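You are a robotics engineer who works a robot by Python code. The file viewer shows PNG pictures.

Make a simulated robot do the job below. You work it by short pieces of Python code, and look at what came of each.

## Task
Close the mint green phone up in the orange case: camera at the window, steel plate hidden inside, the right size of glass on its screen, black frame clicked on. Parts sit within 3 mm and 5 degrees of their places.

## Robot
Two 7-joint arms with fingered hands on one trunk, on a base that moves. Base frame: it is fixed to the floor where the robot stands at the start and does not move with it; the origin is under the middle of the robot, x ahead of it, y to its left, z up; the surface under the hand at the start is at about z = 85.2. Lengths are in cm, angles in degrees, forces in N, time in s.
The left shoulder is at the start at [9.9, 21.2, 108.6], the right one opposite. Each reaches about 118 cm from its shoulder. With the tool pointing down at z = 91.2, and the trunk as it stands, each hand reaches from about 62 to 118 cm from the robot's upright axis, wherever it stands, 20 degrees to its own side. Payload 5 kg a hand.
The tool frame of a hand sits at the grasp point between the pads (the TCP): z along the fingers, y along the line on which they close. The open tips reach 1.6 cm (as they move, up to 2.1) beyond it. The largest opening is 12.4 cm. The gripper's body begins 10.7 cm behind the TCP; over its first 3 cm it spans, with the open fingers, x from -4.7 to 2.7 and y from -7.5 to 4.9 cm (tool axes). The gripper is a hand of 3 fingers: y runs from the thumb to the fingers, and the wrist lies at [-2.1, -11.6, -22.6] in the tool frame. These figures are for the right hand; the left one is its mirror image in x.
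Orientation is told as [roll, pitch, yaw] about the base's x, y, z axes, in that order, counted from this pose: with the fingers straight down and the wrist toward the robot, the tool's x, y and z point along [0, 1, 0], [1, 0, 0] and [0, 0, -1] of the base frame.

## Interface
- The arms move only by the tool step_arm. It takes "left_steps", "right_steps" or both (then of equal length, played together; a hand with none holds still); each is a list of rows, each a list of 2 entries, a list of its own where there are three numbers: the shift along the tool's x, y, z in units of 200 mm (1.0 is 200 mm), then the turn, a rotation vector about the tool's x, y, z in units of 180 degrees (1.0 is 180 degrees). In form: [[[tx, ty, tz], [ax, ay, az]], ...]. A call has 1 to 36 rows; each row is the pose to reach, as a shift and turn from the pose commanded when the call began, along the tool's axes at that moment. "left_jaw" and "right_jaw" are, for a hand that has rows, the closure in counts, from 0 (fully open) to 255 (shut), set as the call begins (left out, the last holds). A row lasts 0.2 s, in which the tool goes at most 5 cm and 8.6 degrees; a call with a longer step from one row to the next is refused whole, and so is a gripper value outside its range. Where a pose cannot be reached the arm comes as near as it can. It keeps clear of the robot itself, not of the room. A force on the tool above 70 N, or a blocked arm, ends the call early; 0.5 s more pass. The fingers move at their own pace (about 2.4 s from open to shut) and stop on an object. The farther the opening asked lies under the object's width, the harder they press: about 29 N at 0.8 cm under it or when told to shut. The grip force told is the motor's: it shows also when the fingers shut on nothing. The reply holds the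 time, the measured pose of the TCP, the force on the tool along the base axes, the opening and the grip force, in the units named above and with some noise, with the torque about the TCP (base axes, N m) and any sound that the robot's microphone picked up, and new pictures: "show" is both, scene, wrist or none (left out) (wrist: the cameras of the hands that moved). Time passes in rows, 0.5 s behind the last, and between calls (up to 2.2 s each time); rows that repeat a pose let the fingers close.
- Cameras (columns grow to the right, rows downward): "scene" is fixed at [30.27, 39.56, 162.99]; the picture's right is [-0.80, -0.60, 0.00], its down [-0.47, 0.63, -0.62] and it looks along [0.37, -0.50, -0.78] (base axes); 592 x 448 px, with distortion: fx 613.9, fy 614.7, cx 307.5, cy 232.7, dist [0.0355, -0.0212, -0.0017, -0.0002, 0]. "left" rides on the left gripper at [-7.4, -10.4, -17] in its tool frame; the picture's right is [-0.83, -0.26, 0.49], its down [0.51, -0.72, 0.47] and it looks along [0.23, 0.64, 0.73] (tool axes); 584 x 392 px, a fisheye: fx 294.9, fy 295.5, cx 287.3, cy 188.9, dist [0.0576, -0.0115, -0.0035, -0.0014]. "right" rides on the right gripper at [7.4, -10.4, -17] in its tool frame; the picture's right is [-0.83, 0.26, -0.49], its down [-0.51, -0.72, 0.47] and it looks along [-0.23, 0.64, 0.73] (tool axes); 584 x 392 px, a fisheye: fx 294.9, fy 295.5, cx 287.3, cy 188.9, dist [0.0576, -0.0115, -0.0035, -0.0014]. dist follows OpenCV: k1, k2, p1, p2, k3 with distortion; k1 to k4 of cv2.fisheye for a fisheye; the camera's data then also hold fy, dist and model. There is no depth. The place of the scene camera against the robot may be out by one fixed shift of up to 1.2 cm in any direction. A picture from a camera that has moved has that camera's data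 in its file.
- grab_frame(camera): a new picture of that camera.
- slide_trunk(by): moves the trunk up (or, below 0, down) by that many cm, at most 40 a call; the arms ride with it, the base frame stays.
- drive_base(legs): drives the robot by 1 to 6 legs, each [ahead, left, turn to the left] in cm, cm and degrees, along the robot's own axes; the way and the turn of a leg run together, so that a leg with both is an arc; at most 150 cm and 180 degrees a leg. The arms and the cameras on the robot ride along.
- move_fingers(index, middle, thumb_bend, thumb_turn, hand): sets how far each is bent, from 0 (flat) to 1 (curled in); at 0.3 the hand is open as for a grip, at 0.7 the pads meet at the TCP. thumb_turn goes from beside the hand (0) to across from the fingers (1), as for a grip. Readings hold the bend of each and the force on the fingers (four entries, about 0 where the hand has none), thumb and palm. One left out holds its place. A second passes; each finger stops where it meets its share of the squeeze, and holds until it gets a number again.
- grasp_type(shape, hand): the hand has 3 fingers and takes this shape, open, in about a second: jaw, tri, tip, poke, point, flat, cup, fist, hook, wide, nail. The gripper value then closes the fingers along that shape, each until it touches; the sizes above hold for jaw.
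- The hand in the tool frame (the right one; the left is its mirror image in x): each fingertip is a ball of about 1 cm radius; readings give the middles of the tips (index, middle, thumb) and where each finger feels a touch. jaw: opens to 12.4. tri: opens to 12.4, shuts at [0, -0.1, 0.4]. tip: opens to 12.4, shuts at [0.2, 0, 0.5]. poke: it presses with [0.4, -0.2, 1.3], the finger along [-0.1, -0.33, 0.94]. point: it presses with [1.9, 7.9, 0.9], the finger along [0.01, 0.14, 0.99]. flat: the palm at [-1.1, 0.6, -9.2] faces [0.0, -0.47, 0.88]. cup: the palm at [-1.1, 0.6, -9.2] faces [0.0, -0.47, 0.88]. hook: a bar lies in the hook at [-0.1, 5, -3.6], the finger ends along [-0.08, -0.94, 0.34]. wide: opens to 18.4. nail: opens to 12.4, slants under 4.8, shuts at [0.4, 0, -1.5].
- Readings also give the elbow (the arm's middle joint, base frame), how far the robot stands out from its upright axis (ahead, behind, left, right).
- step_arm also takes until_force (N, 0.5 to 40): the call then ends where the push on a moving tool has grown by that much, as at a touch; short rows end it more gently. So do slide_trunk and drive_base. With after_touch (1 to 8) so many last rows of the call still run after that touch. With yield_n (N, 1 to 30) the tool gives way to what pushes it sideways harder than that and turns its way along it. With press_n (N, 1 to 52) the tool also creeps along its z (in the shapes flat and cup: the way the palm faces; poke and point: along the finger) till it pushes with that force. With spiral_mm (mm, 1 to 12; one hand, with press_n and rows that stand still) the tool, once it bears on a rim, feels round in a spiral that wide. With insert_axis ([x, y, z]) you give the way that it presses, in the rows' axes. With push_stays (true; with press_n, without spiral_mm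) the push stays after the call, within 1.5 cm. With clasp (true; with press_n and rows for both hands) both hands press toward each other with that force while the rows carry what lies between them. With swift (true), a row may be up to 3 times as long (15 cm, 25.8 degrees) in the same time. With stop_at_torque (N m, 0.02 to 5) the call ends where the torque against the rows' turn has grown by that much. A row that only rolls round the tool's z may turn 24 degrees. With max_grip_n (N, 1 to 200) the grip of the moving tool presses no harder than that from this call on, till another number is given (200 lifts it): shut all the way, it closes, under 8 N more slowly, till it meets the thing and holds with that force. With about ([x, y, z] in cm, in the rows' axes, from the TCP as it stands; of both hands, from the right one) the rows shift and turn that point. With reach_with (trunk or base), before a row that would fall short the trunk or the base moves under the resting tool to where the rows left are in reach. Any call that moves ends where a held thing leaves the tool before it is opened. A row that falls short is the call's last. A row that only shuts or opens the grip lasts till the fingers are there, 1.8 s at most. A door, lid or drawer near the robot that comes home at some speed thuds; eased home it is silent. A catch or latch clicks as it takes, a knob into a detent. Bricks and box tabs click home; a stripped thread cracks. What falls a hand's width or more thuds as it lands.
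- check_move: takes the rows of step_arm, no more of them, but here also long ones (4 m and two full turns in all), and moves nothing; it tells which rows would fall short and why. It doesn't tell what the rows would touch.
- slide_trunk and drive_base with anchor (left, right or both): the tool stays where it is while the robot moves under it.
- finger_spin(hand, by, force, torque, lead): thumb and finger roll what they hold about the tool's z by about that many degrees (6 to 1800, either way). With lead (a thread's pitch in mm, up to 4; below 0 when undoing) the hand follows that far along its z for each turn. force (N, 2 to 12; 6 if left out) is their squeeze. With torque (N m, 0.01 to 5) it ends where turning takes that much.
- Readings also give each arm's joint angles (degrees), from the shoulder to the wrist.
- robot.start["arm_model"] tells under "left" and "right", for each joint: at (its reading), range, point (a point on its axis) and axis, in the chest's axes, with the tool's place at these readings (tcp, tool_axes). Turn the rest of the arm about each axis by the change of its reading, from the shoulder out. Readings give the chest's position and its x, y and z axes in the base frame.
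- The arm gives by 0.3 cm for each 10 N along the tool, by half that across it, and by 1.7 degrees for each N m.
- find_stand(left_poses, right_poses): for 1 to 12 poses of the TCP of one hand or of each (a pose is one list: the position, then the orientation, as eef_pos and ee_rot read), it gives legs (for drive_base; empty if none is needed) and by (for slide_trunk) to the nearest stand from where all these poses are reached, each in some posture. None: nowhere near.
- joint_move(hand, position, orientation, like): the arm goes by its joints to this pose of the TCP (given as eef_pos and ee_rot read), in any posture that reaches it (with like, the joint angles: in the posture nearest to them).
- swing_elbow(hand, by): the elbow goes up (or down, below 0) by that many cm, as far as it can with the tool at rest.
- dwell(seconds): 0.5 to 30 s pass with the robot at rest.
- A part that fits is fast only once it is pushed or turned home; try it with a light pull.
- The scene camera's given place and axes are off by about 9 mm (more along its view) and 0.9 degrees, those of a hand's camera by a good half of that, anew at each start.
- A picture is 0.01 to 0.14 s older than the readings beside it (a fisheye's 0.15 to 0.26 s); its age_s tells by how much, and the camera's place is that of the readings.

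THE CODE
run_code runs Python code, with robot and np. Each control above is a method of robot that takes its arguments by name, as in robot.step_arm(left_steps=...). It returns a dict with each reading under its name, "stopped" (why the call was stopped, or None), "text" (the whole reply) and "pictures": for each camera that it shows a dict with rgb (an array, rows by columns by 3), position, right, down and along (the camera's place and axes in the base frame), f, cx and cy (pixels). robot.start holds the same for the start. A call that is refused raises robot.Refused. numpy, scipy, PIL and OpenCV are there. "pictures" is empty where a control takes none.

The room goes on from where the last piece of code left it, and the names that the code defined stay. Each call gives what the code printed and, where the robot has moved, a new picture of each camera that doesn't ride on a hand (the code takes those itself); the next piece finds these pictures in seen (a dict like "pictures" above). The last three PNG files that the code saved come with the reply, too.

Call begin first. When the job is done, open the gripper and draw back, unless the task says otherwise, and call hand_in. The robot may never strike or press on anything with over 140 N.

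Request:
begin()

```text
The code runs in /workdir/runs/start0.
time_s: 0.0
left_eef_pos: [80.16, 29.2, 116.45]
left_ee_rot: [0.0, 0.0, 0.0]
left_force: [-0.2, 0.1, -0.1]
left_moment: [-0.03, 0.04, 0.01]
left_grip_width: 12.35
left_gripper_force: 0.1
left_shape: jaw
left_bend: [0.3, 0.3, 0.3, 0.97]
left_finger forces: [0.0, 0.0, 0.1, 0.1, 0.1, 0.0]
left_fingertips: [[-0.94, 7.11, 0.45], [1.65, 7.15, 0.55], [0.04, -7.23, 0.21]]
left_joint angles: [113.5, 36.8, -27.7, 96.2, 51.2, -115.2, 28.7]
left_elbow: [48.9, 48.5, 102.93]
right_eef_pos: [70.03, -24.06, 107.46]
right_ee_rot: [0.0, 0.1, 0.0]
right_force: [-0.2, 0.2, 0.2]
right_moment: [-0.04, 0.05, -0.01]
right_grip_width: 12.32
right_gripper_force: 0.0
right_shape: jaw
right_bend: [0.3, 0.3, 0.3, 0.97]
right_finger forces: [0.1, 0.0, 0.0, 0.0, 0.1, 0.0]
right_fingertips: [[0.92, 7.11, 0.41], [-1.63, 7.24, 0.57], [0.04, -7.16, 0.22]]
right_joint angles: [112.6, 51.7, -42.9, 118.4, -114.3, 105.8, -129.3]
right_elbow: [41.32, -57.26, 103.68]
trunk travel left (down, up): [-27.5, 28.8]
robot x, y, heading: [0.24, 0.05, 0.0]
stands out: [89.8, 29.7, 58.0, 66.7]
chest position: [8.22, 0.01, 109.83]
chest axes: [[0.8074, 0.0, -0.59], [0.0, 1.0, 0.0], [0.59, 0.0, 0.8074]]
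at 0 s; pictures: scene
```

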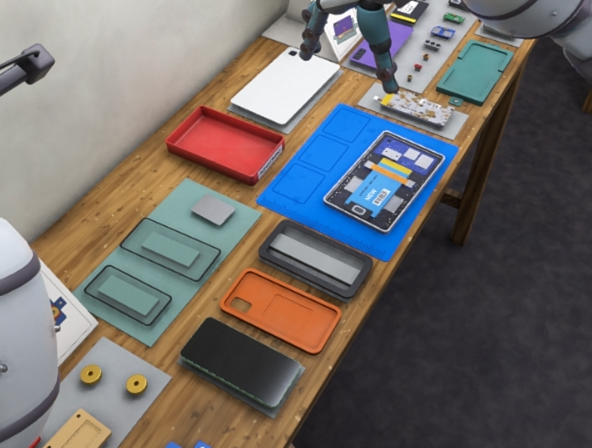

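```python
from PIL import Image
import cv2, json
print(robot.start.keys())
print(robot.start['arm_model'])
def save(p,name,scale=1,box=None):
    im=Image.fromarray(p['rgb'] if isinstance(p,dict) else p)
    if box: im=im.crop(box)
    if scale!=1: im=im.resize((int(im.width*scale),int(im.height*scale)),Image.BICUBIC)
    im.save(name)
P={}
for c in ['scene','left','right']:
    r=robot.grab_frame(camera=c)
    p=r['pictures'][c]; P[c]=p
    print(c,{k:v for k,v in p.items() if k!='rgb'})
save(P['scene'],'s.png',3,(40,150,400,448))
save(P['left'],'l.png',2)
save(P['right'],'r.png',2)
```

```text
dict_keys(['stopped', 'text', 'time_s', 'left_eef_pos', 'left_ee_rot', 'left_force', 'left_moment', 'left_grip_width', 'left_gripper_force', 'left_shape', 'left_bend', 'left_finger forces', 'left_fingertips', 'left_joint angles', 'left_elbow', 'right_eef_pos', 'right_ee_rot', 'right_force', 'right_moment', 'right_grip_width', 'right_gripper_force', 'right_shape', 'right_bend', 'right_finger forces', 'right_fingertips', 'right_joint angles', 'right_elbow', 'trunk travel left (down, up)', 'robot x, y, heading', 'stands out', 'chest position', 'chest axes', 'pictures', 'arm_model'])
{'left': {'at': [113.53, 36.81, -27.69, 96.19, 51.18, -115.17, 28.7], 'range': [[-66.0, 170.0], [-23.0, 147.0], [-147.0, 147.0], [2.0, 144.0], [-164.0, 164.0], [-115.0, 115.0], [-172.0, 172.0]], 'point': [[2.0, 12.79, 0.0], [2.0, 21.17, 0.0], [12.53, 29.77, 4.59], [36.76, 48.5, 18.6], [36.85, 44.36, 32.58], [31.54, 31.31, 59.1], [36.8, 31.31, 57.51]], 'axis': [[0.0, -1.0, 0.0], [-0.3992, 0.0, 0.9169], [-0.7341, -0.5992, -0.3196], [0.6719, -0.7089, -0.2142], [0.1768, 0.4344, -0.8832], [-0.1391, -0.8773, -0.4594], [-0.957, -0.0001, 0.2899]], 'slides': [False, False, False, False, False, False, False], 'tcp':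 [54.19, 29.18, 47.72], 'tool_axes': [[-0.0001, 1.0, -0.0002], [0.8075, 0.0002, 0.5898], [0.5898, -0.0001, -0.8075]]}, 'right': {'at': [112.58, 51.7, -42.95, 118.4, -114.34, 105.85, -129.29], 'range': [[-66.0, 170.0], [-23.0, 147.0], [-147.0, 147.0], [2.0, 144.0], [-164.0, 164.0], [-115.0, 115.0], [-172.0, 172.0]], 'point': [[2.0, -12.8, 0.0], [2.0, -21.17, 0.0], [10.21, -32.44, 3.41], [30.14, -57.2, 14.55], [31.11, -48.44, 26.16], [28.56, -26.07, 46.03], [33.82, -26.07, 44.44]], 'axis': [[0.0, -1.0, 0.0], [0.3839, 0.0, -0.9234], [0.5723, -0.7848, 0.2379], [-0.792, -0.4536, 0.4086], [-0.085, 0.7447, 0.662], [-0.2244, 0.633, -0.7409], [0.9571, 0.0001, -0.2897]], 'slides': [False, False, False, False, False, False, False], 'tcp': [51.21, -23.94, 34.66], 'tool_axes': [[-0.0002, 1.0, -0.0004], [0.8074, 0.0004, 0.59], [0.59, -0.0002, -0.8074]]}}
scene {'position': array([ 30.27,  39.56, 162.99]), 'right': array([-0.7981, -0.6025,  0.    ]), 'down': array([-0.4723,  0.6256, -0.6209]), 'along': array([ 0.3741, -0.4956, -0.7839]), 'f': 613.9, 'cx': 307.5, 'cy': 232.7, 'fy': 614.7, 'dist': array([ 0.0355, -0.0212, -0.0017, -0.0002,  0.    ]), 'model': 'radial', 'age_s': 0.119}
left {'position': array([ 69.95,  21.84, 133.36]), 'right': array([-0.262 , -0.8298, -0.4927]), 'down': array([-0.7217,  0.5074, -0.4709]), 'along': array([ 0.6407,  0.2322, -0.7318]), 'f': 294.9, 'cx': 287.3, 'cy': 188.9, 'fy': 295.5, 'dist': array([ 0.0576, -0.0115, -0.0035, -0.0014]), 'model': 'fisheye', 'age_s': 0.201}
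right {'position': array([ 59.78, -16.54, 124.53]), 'right': array([ 0.262 , -0.8303,  0.4918]), 'down': array([-0.7217, -0.507 , -0.4715]), 'along': array([ 0.6408, -0.2314, -0.732 ]), 'f': 294.9, 'cx': 287.3, 'cy': 188.9, 'fy': 295.5, 'dist': array([ 0.0576, -0.0115, -0.0035, -0.0014]), 'model': 'fisheye', 'age_s': 0.165}
at 0 s; pictures: s.png, l.png, r.png
```

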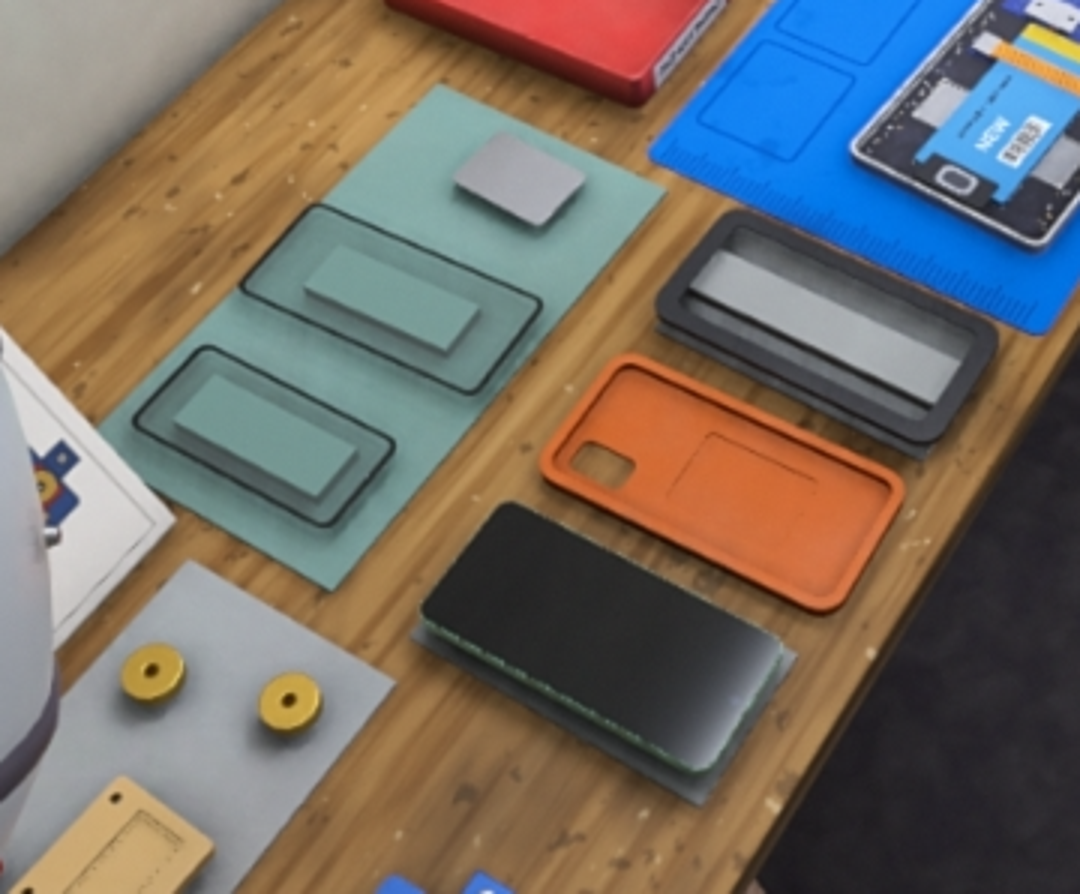

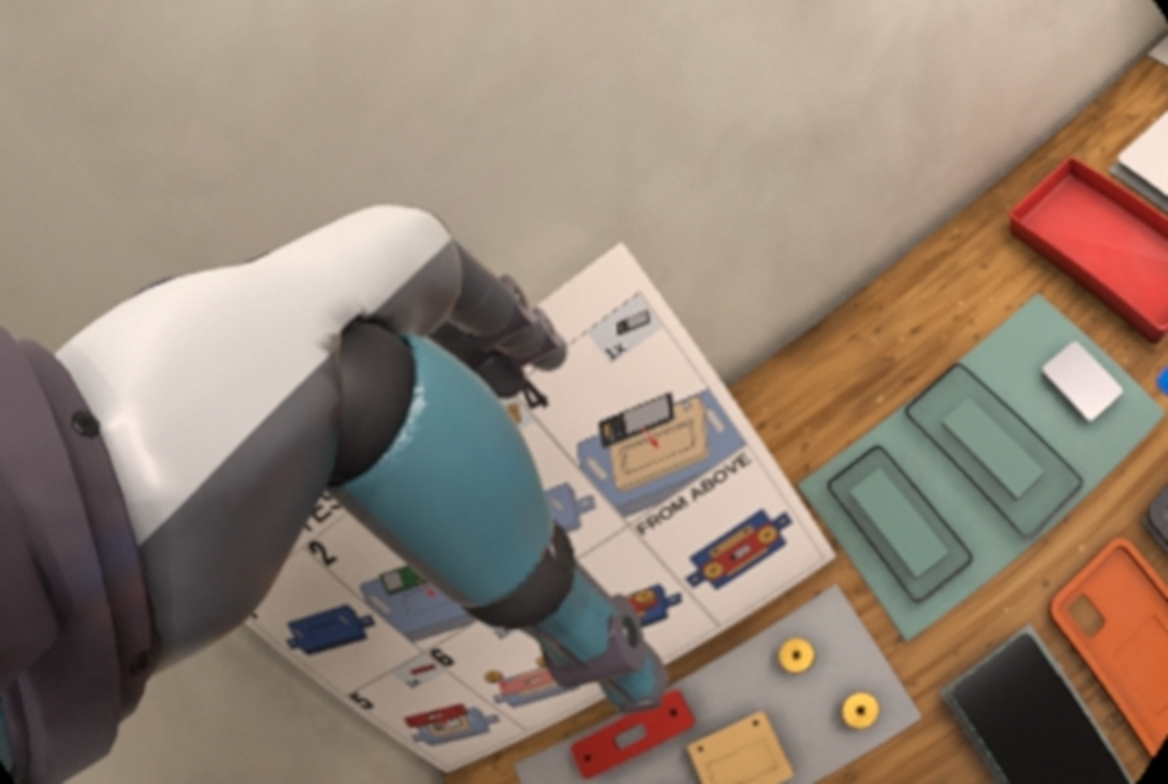

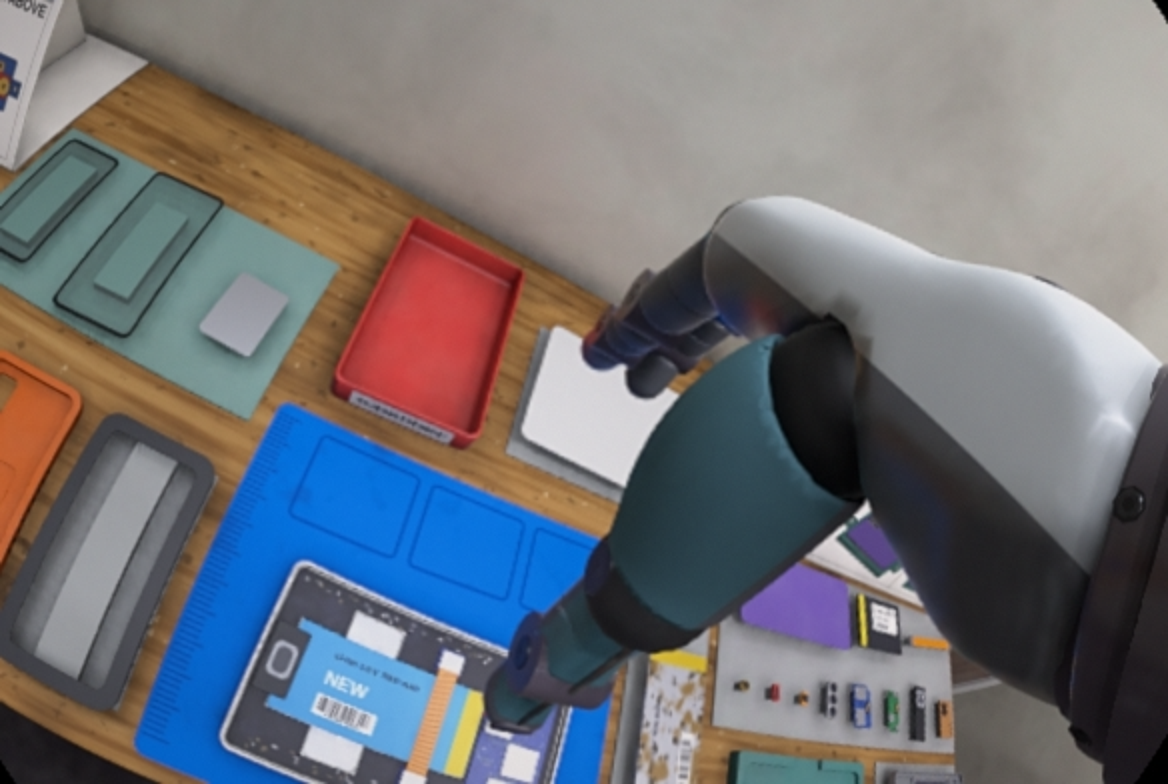

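```python
from scipy.spatial.transform import Rotation as Rot
from PIL import ImageDraw
def camR(p): 
    R=np.array([p['right'],p['down'],p['along']],float)
    u,s,v=np.linalg.svd(R); return u@v
def proj(p,X):
    X=np.asarray(X,float); sh=X.shape[:-1]; X=X.reshape(-1,3)
    c=(X-p['position'])@camR(p).T
    if p['model']=='fisheye':
        r=np.hypot(c[:,0],c[:,1]); th=np.arctan2(r,c[:,2]); k=p['dist']
        td=th*(1+k[0]*th**2+k[1]*th**4+k[2]*th**6+k[3]*th**8)
        s=td/np.maximum(r,1e-9); x=c[:,0]*s; y=c[:,1]*s
    else:
        a=c[:,0]/c[:,2]; b=c[:,1]/c[:,2]; r2=a*a+b*b; k1,k2,p1,p2,k3=p['dist']
        d=1+k1*r2+k2*r2**2+k3*r2**3
        x=a*d+2*p1*a*b+p2*(r2+2*a*a); y=b*d+p1*(r2+2*b*b)+2*p2*a*b
    return np.stack([p['f']*x+p['cx'],p['fy']*y+p['cy']],-1).reshape(sh+(2,))
def ray(p,uv):
    uv=np.asarray(uv,float).reshape(-1,1,2)
    K=np.array([[p['f'],0,p['cx']],[0,p['fy'],p['cy']],[0,0,1]])
    if p['model']=='fisheye': n=cv2.fisheye.undistortPoints(uv,K,np.array(p['dist']))
    else: n=cv2.undistortPoints(uv,K,np.array(p['dist']))
    n=n.reshape(-1,2); d=np.c_[n,np.ones(len(n))]@camR(p)
    return d/np.linalg.norm(d,axis=1,keepdims=True)
def hit(p,uv,z):
    d=ray(p,uv); t=(z-p['position'][2])/d[:,2]
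    return p['position']+d*t[:,None]
def ortho(p,z,x0,x1,y0,y1,s=20,grid=5,raw=False):
    # picture: up = +x, left = +y
    xs=x1-(np.arange(int((x1-x0)*s))+.5)/s; ys=y1-(np.arange(int((y1-y0)*s))+.5)/s
    XX,YY=np.meshgrid(xs,ys,indexing='ij')
    uv=proj(p,np.stack([XX,YY,np.full_like(XX,z)],-1)).astype(np.float32)
    im=cv2.remap(p['rgb'],uv[...,0],uv[...,1],cv2.INTER_CUBIC)
    if raw: return im
    im=Image.fromarray(im); d=ImageDraw.Draw(im)
    if grid:
        for x in np.arange(np.ceil(x0/grid)*grid,x1,grid):
            d.text((2,(x1-x)*s),f'{x:g}',fill=(255,255,0))
            for y in np.arange(np.ceil(y0/grid)*grid,y1,grid):
                u,v=(y1-y)*s,(x1-x)*s
                d.line([u-3,v,u+3,v],fill=(255,255,0)); d.line([u,v-3,u,v+3],fill=(255,255,0))
        for y in np.arange(np.ceil(y0/grid)*grid,y1,grid): d.text(((y1-y)*s,2),f'{y:g}',fill=(255,255,0))
    return im
for c in P: ortho(P[c],85.2,50,105,-25,30,16).save(c+'_o.png')
```

```text
at 0 s; pictures: scene_o.png, left_o.png, right_o.png
```

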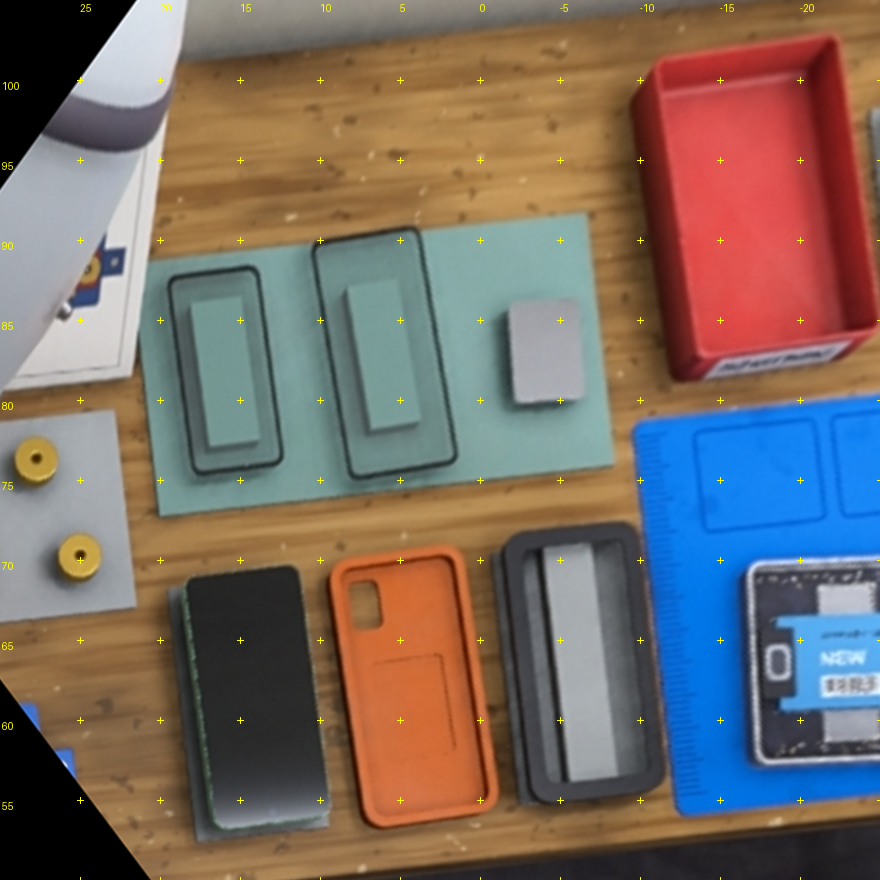

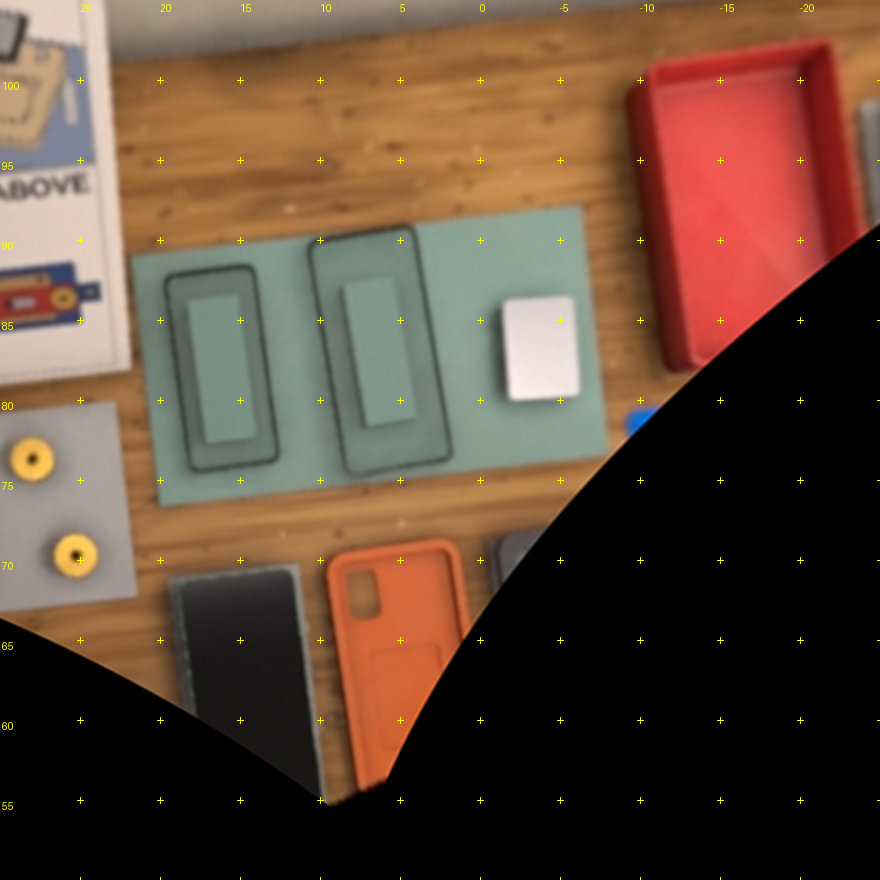

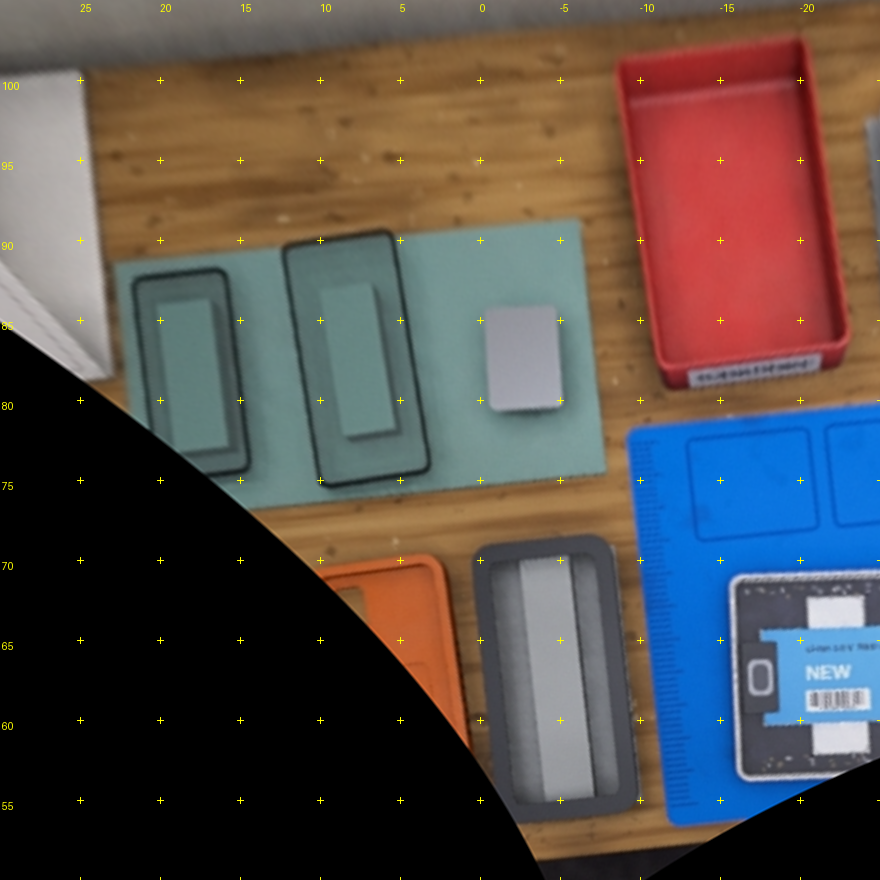

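```python
R0=np.array([[0,1,0],[1,0,0],[0,0,-1.]]).T
def rpy2R(r): return Rot.from_euler('xyz',r,degrees=True).as_matrix()@R0
def R2rpy(R): return Rot.from_matrix(R@R0.T).as_euler('xyz',degrees=True)
S={'r':robot.start}
def pose(h,r=None):
    r=r or S['r']; return np.array(r[h+'_eef_pos'],float),rpy2R(r[h+'_ee_rot'])
def rows_to(h,pos,rpy=None,step=3.0,ang=7.0,hold=0,frm=None,nmin=1):
    p,R=frm or pose(h)
    R1=R if rpy is None else rpy2R(rpy)
    d=R.T@(np.array(pos,float)-p); rv=Rot.from_matrix(R.T@R1).as_rotvec(degrees=True)
    n=max(nmin,int(np.ceil(np.linalg.norm(d)/step)),int(np.ceil(np.linalg.norm(rv)/ang)))
    rows=[[list(map(float,d*(i/n)/20)),list(map(float,rv*(i/n)/180))] for i in range(1,n+1)]
    return rows+[rows[-1]]*hold
for h,pos,rpy in [('right',[62,4,87],[0,0,97]),('right',[61,14,87],[0,0,97]),('right',[83,7,87],[0,0,97]),('right',[61,14,87],[0,0,-83]),('right',[62,4,87],[0,0,7]),('left',[61,14,87],[0,0,-83]),('left',[61,14,87],[0,0,97])]:
    r=robot.check_move(**{h+'_steps':rows_to(h,pos,rpy)})
    print(h,pos,rpy,r['text'][:600]);print()
```

```text
right [62, 4, 87] [0, 0, 97] right hand would fall short: row 10, 11, 12, 13, 14 (row 10: joint 7 at its end (1 is at the shoulder); short by 1.6 cm and 6.0 degrees; another posture of the arm reaches the last pose; with reach_with the robot looks for a place from which the rows are in reach)
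right fingertips at the last pose, as now bent (base frame): [[60.3, 11.1, 86.7], [62.8, 11.5, 86.6], [63.0, -3.0, 86.9]]

right [61, 14, 87] [0, 0, 97] right hand would fall short: row 11, 12, 13, 14, 15 (row 11: joint 7 at its end (1 is at the shoulder); short by 0.4 cm and 1.0 degrees; another posture of the arm reaches the last pose; with reach_with the robot looks for a place from which the rows are in reach)
right fingertips at the last pose, as now bent (base frame): [[59.3, 21.1, 86.7], [61.8, 21.5, 86.6], [62.0, 7.0, 86.9]]

right [83, 7, 87] [0, 0, 97] right hand would fall short: row 8, 9, 10, 11, 12, 13, 14 (row 8: joint 7 at its end (1 is at the shoulder); short by 0.9 cm and 3.0 degrees; another posture of the arm reaches the last pose; with reach_with the robot looks for a place from which the rows are in reach)
right fingertips at the last pose, as now bent (base frame): [[81.3, 14.1, 86.7], [83.8, 14.5, 86.6], [84.0, 0.0, 86.9]]

right [61, 14, 87] [0, 0, -83] every row is in reach
right fingertips at the last pose, as now bent (base frame): [[62.8, 7.2, 86.7], [60.4, 6.8, 86.6], [60.2, 21.3, 86.9]]

right [62, 4, 87] [0, 0, 7] every row is in reach
right fingertips at the last pose, as now bent (base frame): [[69.0, 5.9, 86.7], [69.4, 3.4, 86.6], [54.9, 3.2, 86.9]]

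left [61, 14, 87] [0, 0, -83] every row is in reach
left fingertips at the last pose, as now bent (base frame): [[61.0, 6.8, 86.5], [63.5, 7.1, 86.4], [60.1, 21.1, 86.7]]

left [61, 14, 87] [0, 0, 97] every row is in reach
left fingertips at the last pose, as now bent (base frame): [[61.1, 21.1, 86.5], [58.6, 20.8, 86.4], [61.9, 6.8, 86.7]]
at 0 s; pictures: scene
```

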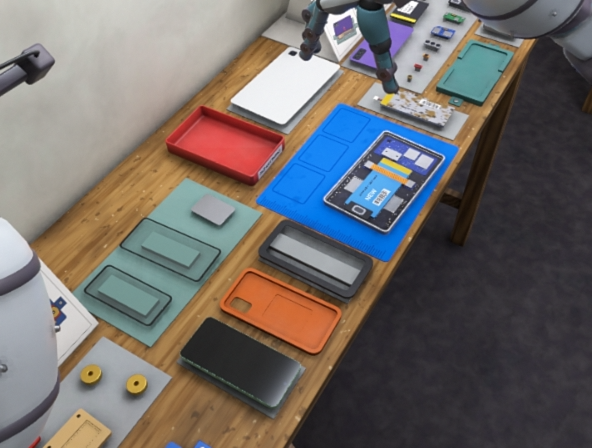

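```python
LOG=[]
def upd(r):
    S['r']=r; return r
def brief(r,h):
    print(h,'t',r['time_s'],'pos',r[h+'_eef_pos'],'rot',r[h+'_ee_rot'],'F',r[h+'_force'],'w',r[h+'_grip_width'],'gf',r[h+'_gripper_force'],'J',r[h+'_joint angles'],'stop',r['stopped'])
    for k in r:
        if 'sound' in k or 'heard' in k: print('SOUND',k,r[k])
def go(h,pos,rpy=None,step=3.0,ang=7.0,hold=1,check=True,quiet=False,nmin=1,**kw):
    rows=rows_to(h,pos,rpy,step,ang,hold,nmin=nmin)
    if check:
        c=robot.check_move(**{h+'_steps':rows})
        if 'every row is in reach' not in c['text']:
            print(c['text']); raise RuntimeError('reach')
    r=upd(robot.step_arm(**{h+'_steps':rows},**kw))
    if not quiet: brief(r,h)
    return r
VIEWS=[]
def snap(c,tag='',wait=0.5):
    if wait: upd(robot.dwell(seconds=wait))
    r=robot.grab_frame(camera=c); p=dict(r['pictures'][c]); p['cam']=c; p['tag']=tag
    rr=r if (c+'_eef_pos') in r else S['r']
    if c!='scene': p['tool']=pose(c,rr); p['tips']=rr[c+'_fingertips']
    VIEWS.append(p); return p
r=go('right',[68,-12,100],[0,0,0])
print(r['text'])
p=snap('right','a'); save(p,'a.png',2)
print(robot.grab_frame(camera='right').keys())
r=go('right',[62,-3,100],[0,0,0])
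p=snap('right','b'); save(p,'b.png',2)
```

```text
right t 1.7 pos [67.99, -12.15, 100.19] rot [-0.1, 0.1, 0.0] F [0.2, 0.2, 0.0] w 12.35 gf 0.1 J [117.6, 45.9, -60.4, 124.8, -118.3, 101.7, -112.2] stop None
time_s: 1.7
left_eef_pos: [80.18, 29.15, 116.45]
left_ee_rot: [0.0, 0.0, 0.0]
left_force: [0.6, 0.2, 0.9]
left_moment: [0.01, -0.01, -0.01]
left_grip_width: 12.35
left_gripper_force: 0.1
left_shape: jaw
left_bend: [0.3, 0.3, 0.3, 0.97]
left_finger forces: [0.0, 0.0, 0.1, 0.0, 0.0, 0.0]
left_fingertips: [[-0.94, 7.11, 0.45], [1.65, 7.15, 0.55], [0.04, -7.23, 0.21]]
left_joint angles: [113.3, 36.9, -27.7, 96.3, 51.2, -115.0, 28.7]
left_elbow: [49.12, 48.43, 103.08]
right_eef_pos: [67.99, -12.15, 100.19]
right_ee_rot: [-0.1, 0.1, 0.0]
right_force: [0.2, 0.2, 0.0]
right_moment: [0.0, 0.01, -0.03]
right_grip_width: 12.35
right_gripper_force: 0.1
right_shape: jaw
right_bend: [0.3, 0.3, 0.3, 0.97]
right_finger forces: [0.0, 0.1, 0.1, 0.0, 0.0, 0.0]
right_fingertips: [[0.92, 7.11, 0.41], [-1.63, 7.24, 0.57], [0.04, -7.16, 0.22]]
right_joint angles: [117.6, 45.9, -60.4, 124.8, -118.3, 101.7, -112.2]
right_elbow: [45.25, -53.53, 105.26]
right joints allow a turn about the tool's z of: [300.0, -50.0]
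trunk travel left (down, up): [-27.5, 28.8]
robot x, y, heading: [0.24, 0.05, 0.0]
stands out: [89.8, 29.7, 58.0, 62.4]
chest position: [8.19, -0.1, 110.06]
chest axes: [[0.8082, 0.0001, -0.589], [0.0001, 1.0, 0.0003], [0.589, -0.0003, 0.8082]]
dict_keys(['stopped', 'text', 'taken', 'pictures'])
right t 3.7 pos [61.93, -2.84, 99.85] rot [0.0, 0.1, 0.0] F [0.0, -0.2, -0.3] w 12.35 gf 0.1 J [129.6, 38.0, -73.1, 129.6, -113.5, 102.3, -95.0] stop None
at 4 s; pictures: scene, a.png, b.png
```

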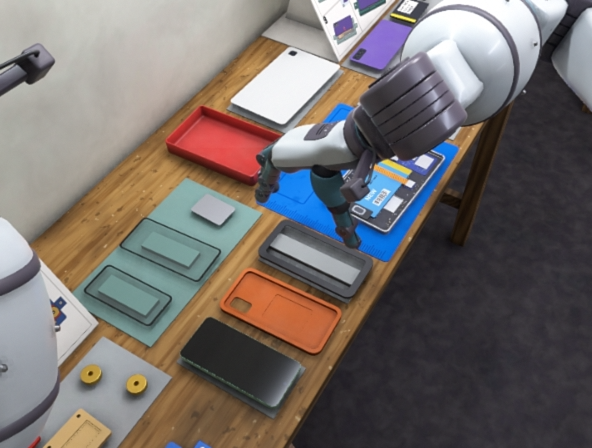

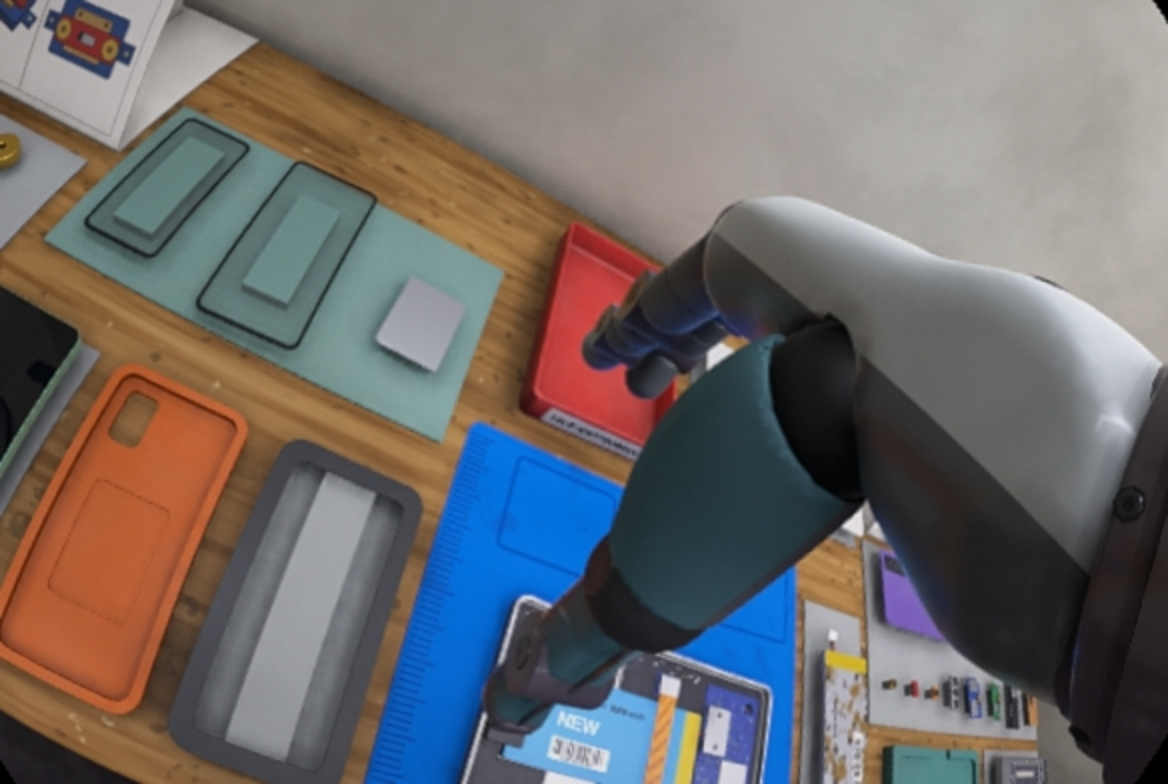

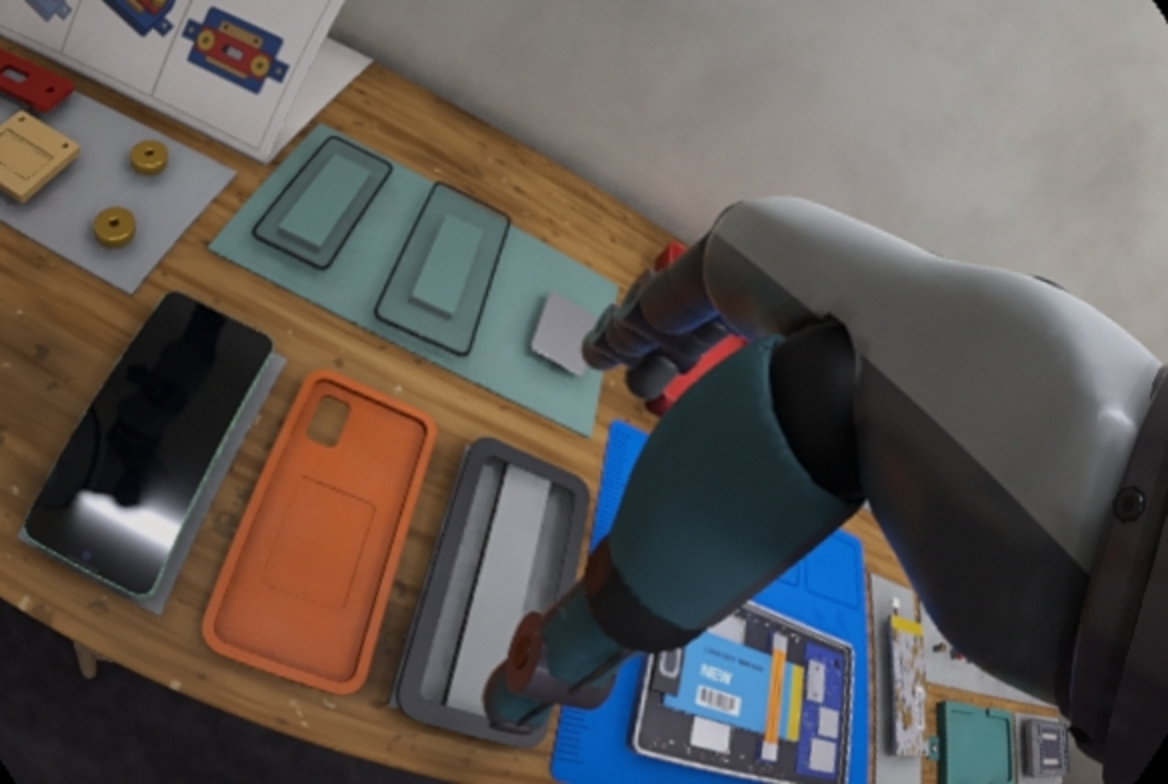

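```python
for tag,pos,rpy in [('c',[60,5,93],[0,0,0]),('d',[62,-6,93],[0,0,-25]),('e',[78,-4,93],[0,0,0]),('f',[80,6,95],[0,0,-35])]:
    go('right',pos,rpy); p=snap('right',tag); save(p,tag+'.png',2)
```

```text
right t 5.6 pos [60.13, 5.12, 92.9] rot [0.1, -0.3, 0.0] F [-0.5, 0.6, -0.6] w 12.35 gf 0.1 J [129.0, 28.4, -82.6, 129.3, -119.9, 101.0, -83.9] stop None
right t 7.6 pos [62.22, -5.89, 93.11] rot [-0.1, 0.0, -25.1] F [-0.1, -0.4, 0.2] w 12.35 gf 0.1 J [142.4, 36.9, -96.4, 130.4, -111.0, 101.3, -64.5] stop None
right t 10.0 pos [77.65, -4.06, 92.95] rot [-0.1, -0.1, 0.2] F [0.3, 0.1, 0.4] w 12.36 gf 0.1 J [140.5, 37.0, -97.4, 110.2, -115.3, 77.2, -103.0] stop None
right t 12.3 pos [80.13, 5.86, 94.99] rot [0.1, -0.1, -35.2] F [-0.6, 0.4, 0.2] w 12.36 gf 0.0 J [140.9, 16.3, -96.6, 93.9, -111.2, 99.9, -70.5] stop None
at 13 s; pictures: scene, d.png, e.png, f.png
```

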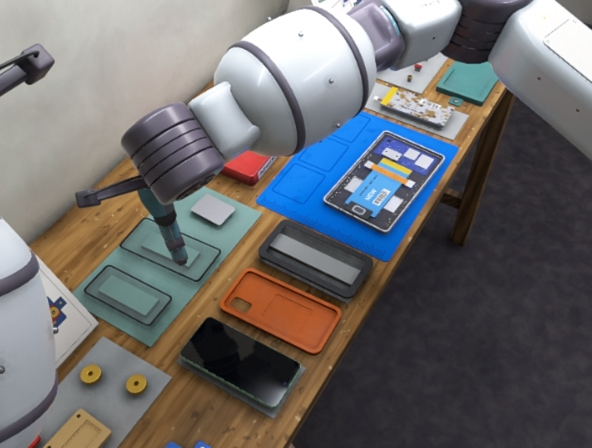

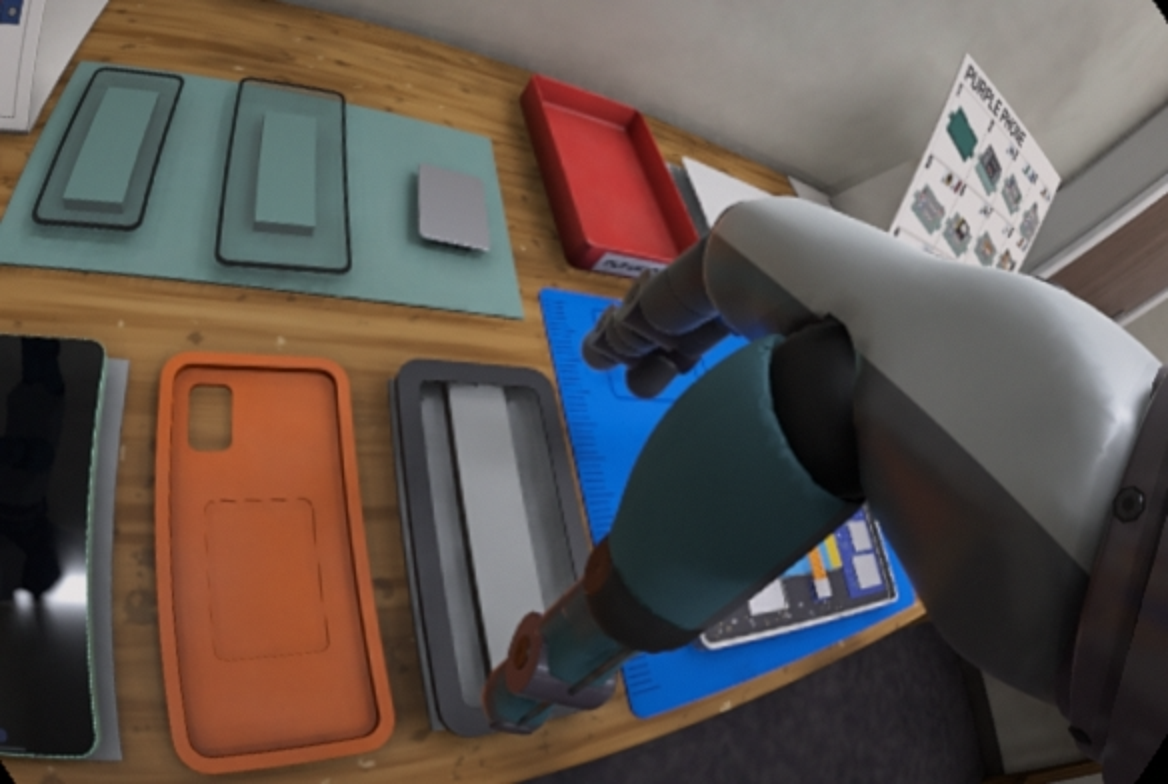

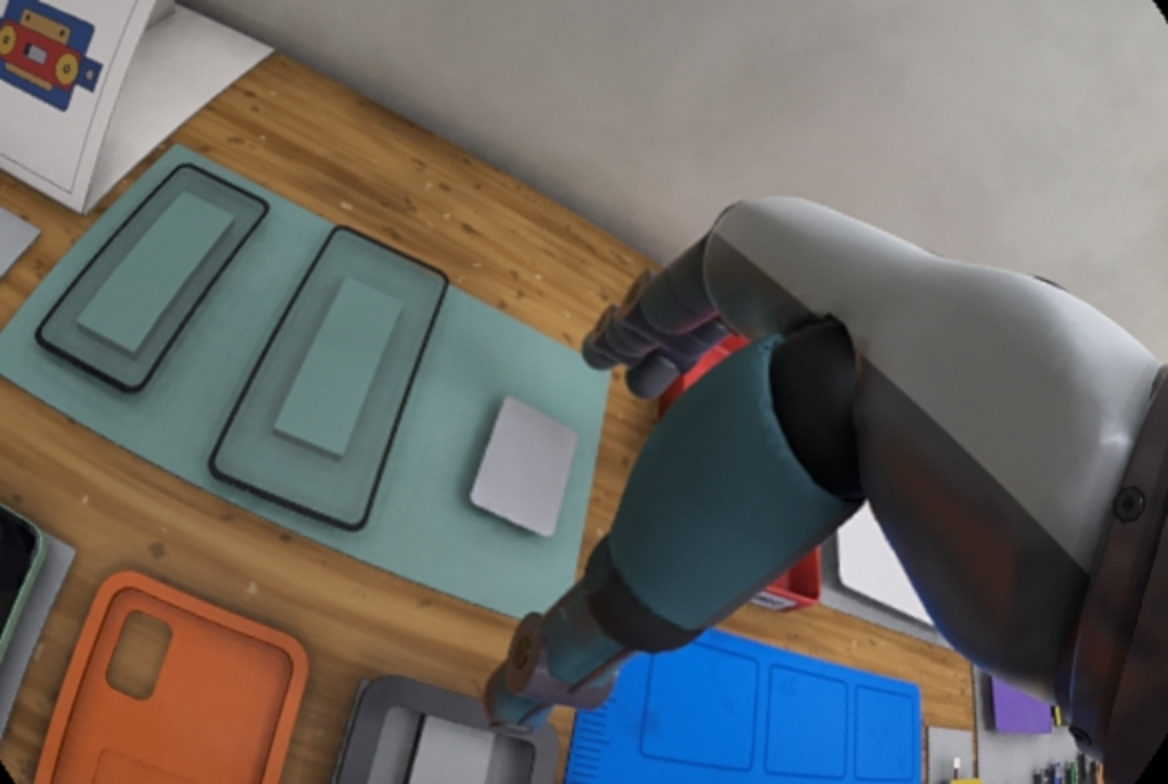

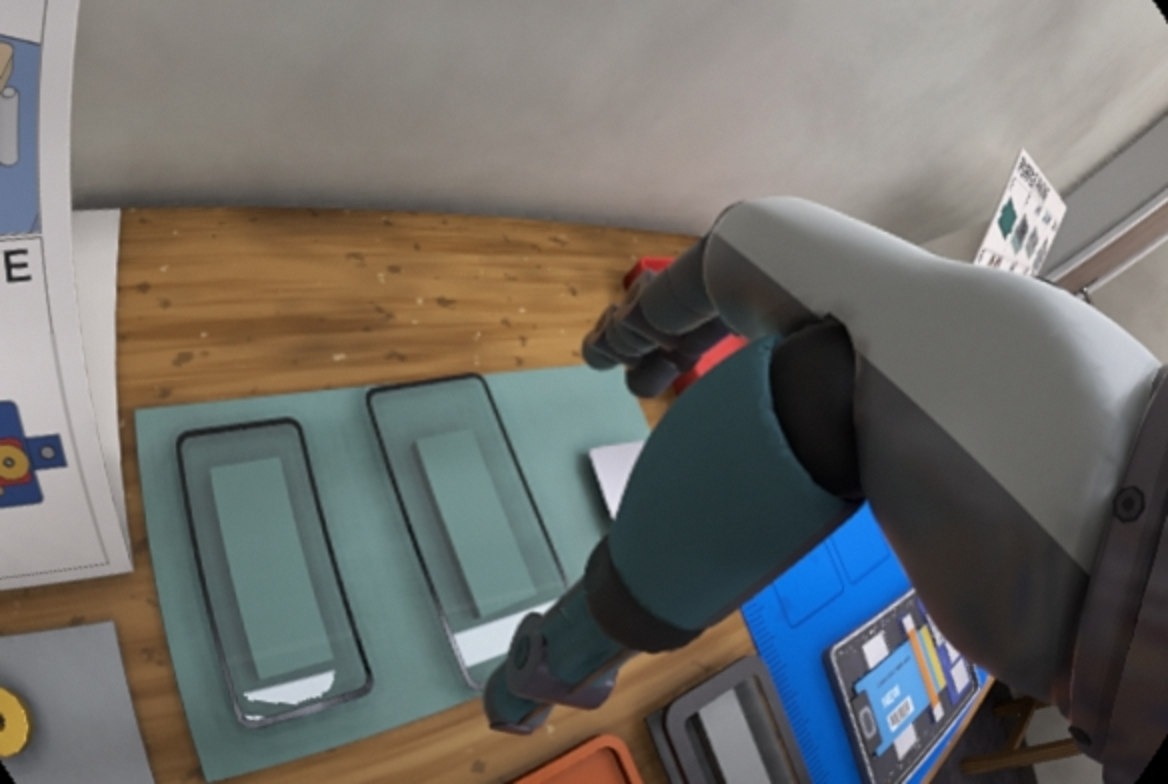

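View /workdir/runs/start0/c.png

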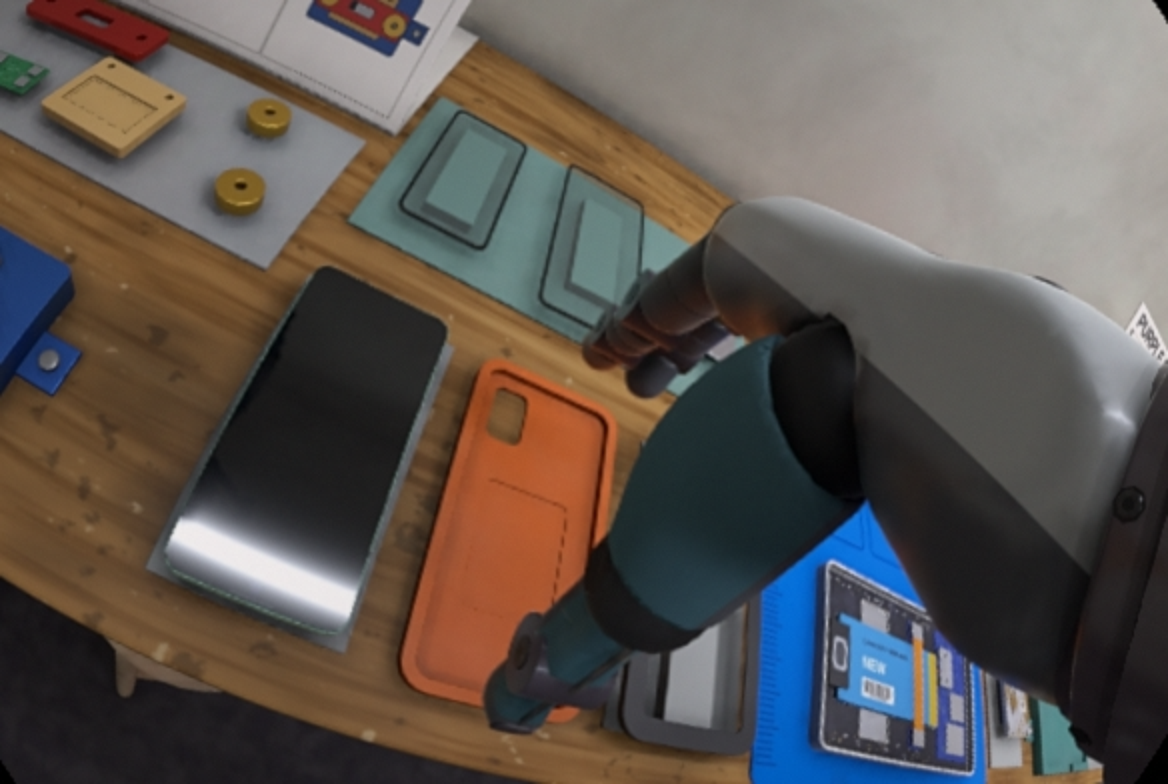

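```python
for tag,pos,rpy in [('g',[76,0,97],[0,0,25]),('h',[66,4,96],[0,0,55]),('i',[66,12,97],[0,0,60]),('j',[64,-8,96],[0,0,40])]:
    go('right',pos,rpy); p=snap('right',tag); save(p,tag+'.png',2)
```

```text
right t 15.1 pos [75.92, 0.19, 97.03] rot [0.1, 0.2, 25.0] F [-0.8, 0.0, -0.1] w 12.36 gf 0.0 J [139.1, 37.6, -91.4, 109.1, -106.5, 67.9, -128.3] stop None
right t 17.1 pos [66.08, 3.82, 96.06] rot [0.3, 0.2, 55.2] F [-0.6, 0.2, 0.5] w 12.36 gf 0.1 J [136.5, 39.9, -88.1, 116.9, -94.3, 59.9, -154.1] stop None
right t 18.9 pos [65.99, 11.91, 96.94] rot [-0.3, 0.3, 59.8] F [-0.6, 0.5, -0.2] w 12.36 gf 0.1 J [137.1, 30.1, -87.8, 111.6, -94.1, 60.0, -154.1] stop None
right t 21.5 pos [64.05, -7.81, 95.95] rot [0.2, -0.3, 40.1] F [0.0, 0.5, 0.4] w 12.36 gf 0.0 J [137.9, 54.4, -89.2, 126.4, -99.7, 63.0, -143.1] stop None
at 22 s; pictures: scene, h.png, i.png, j.png
```

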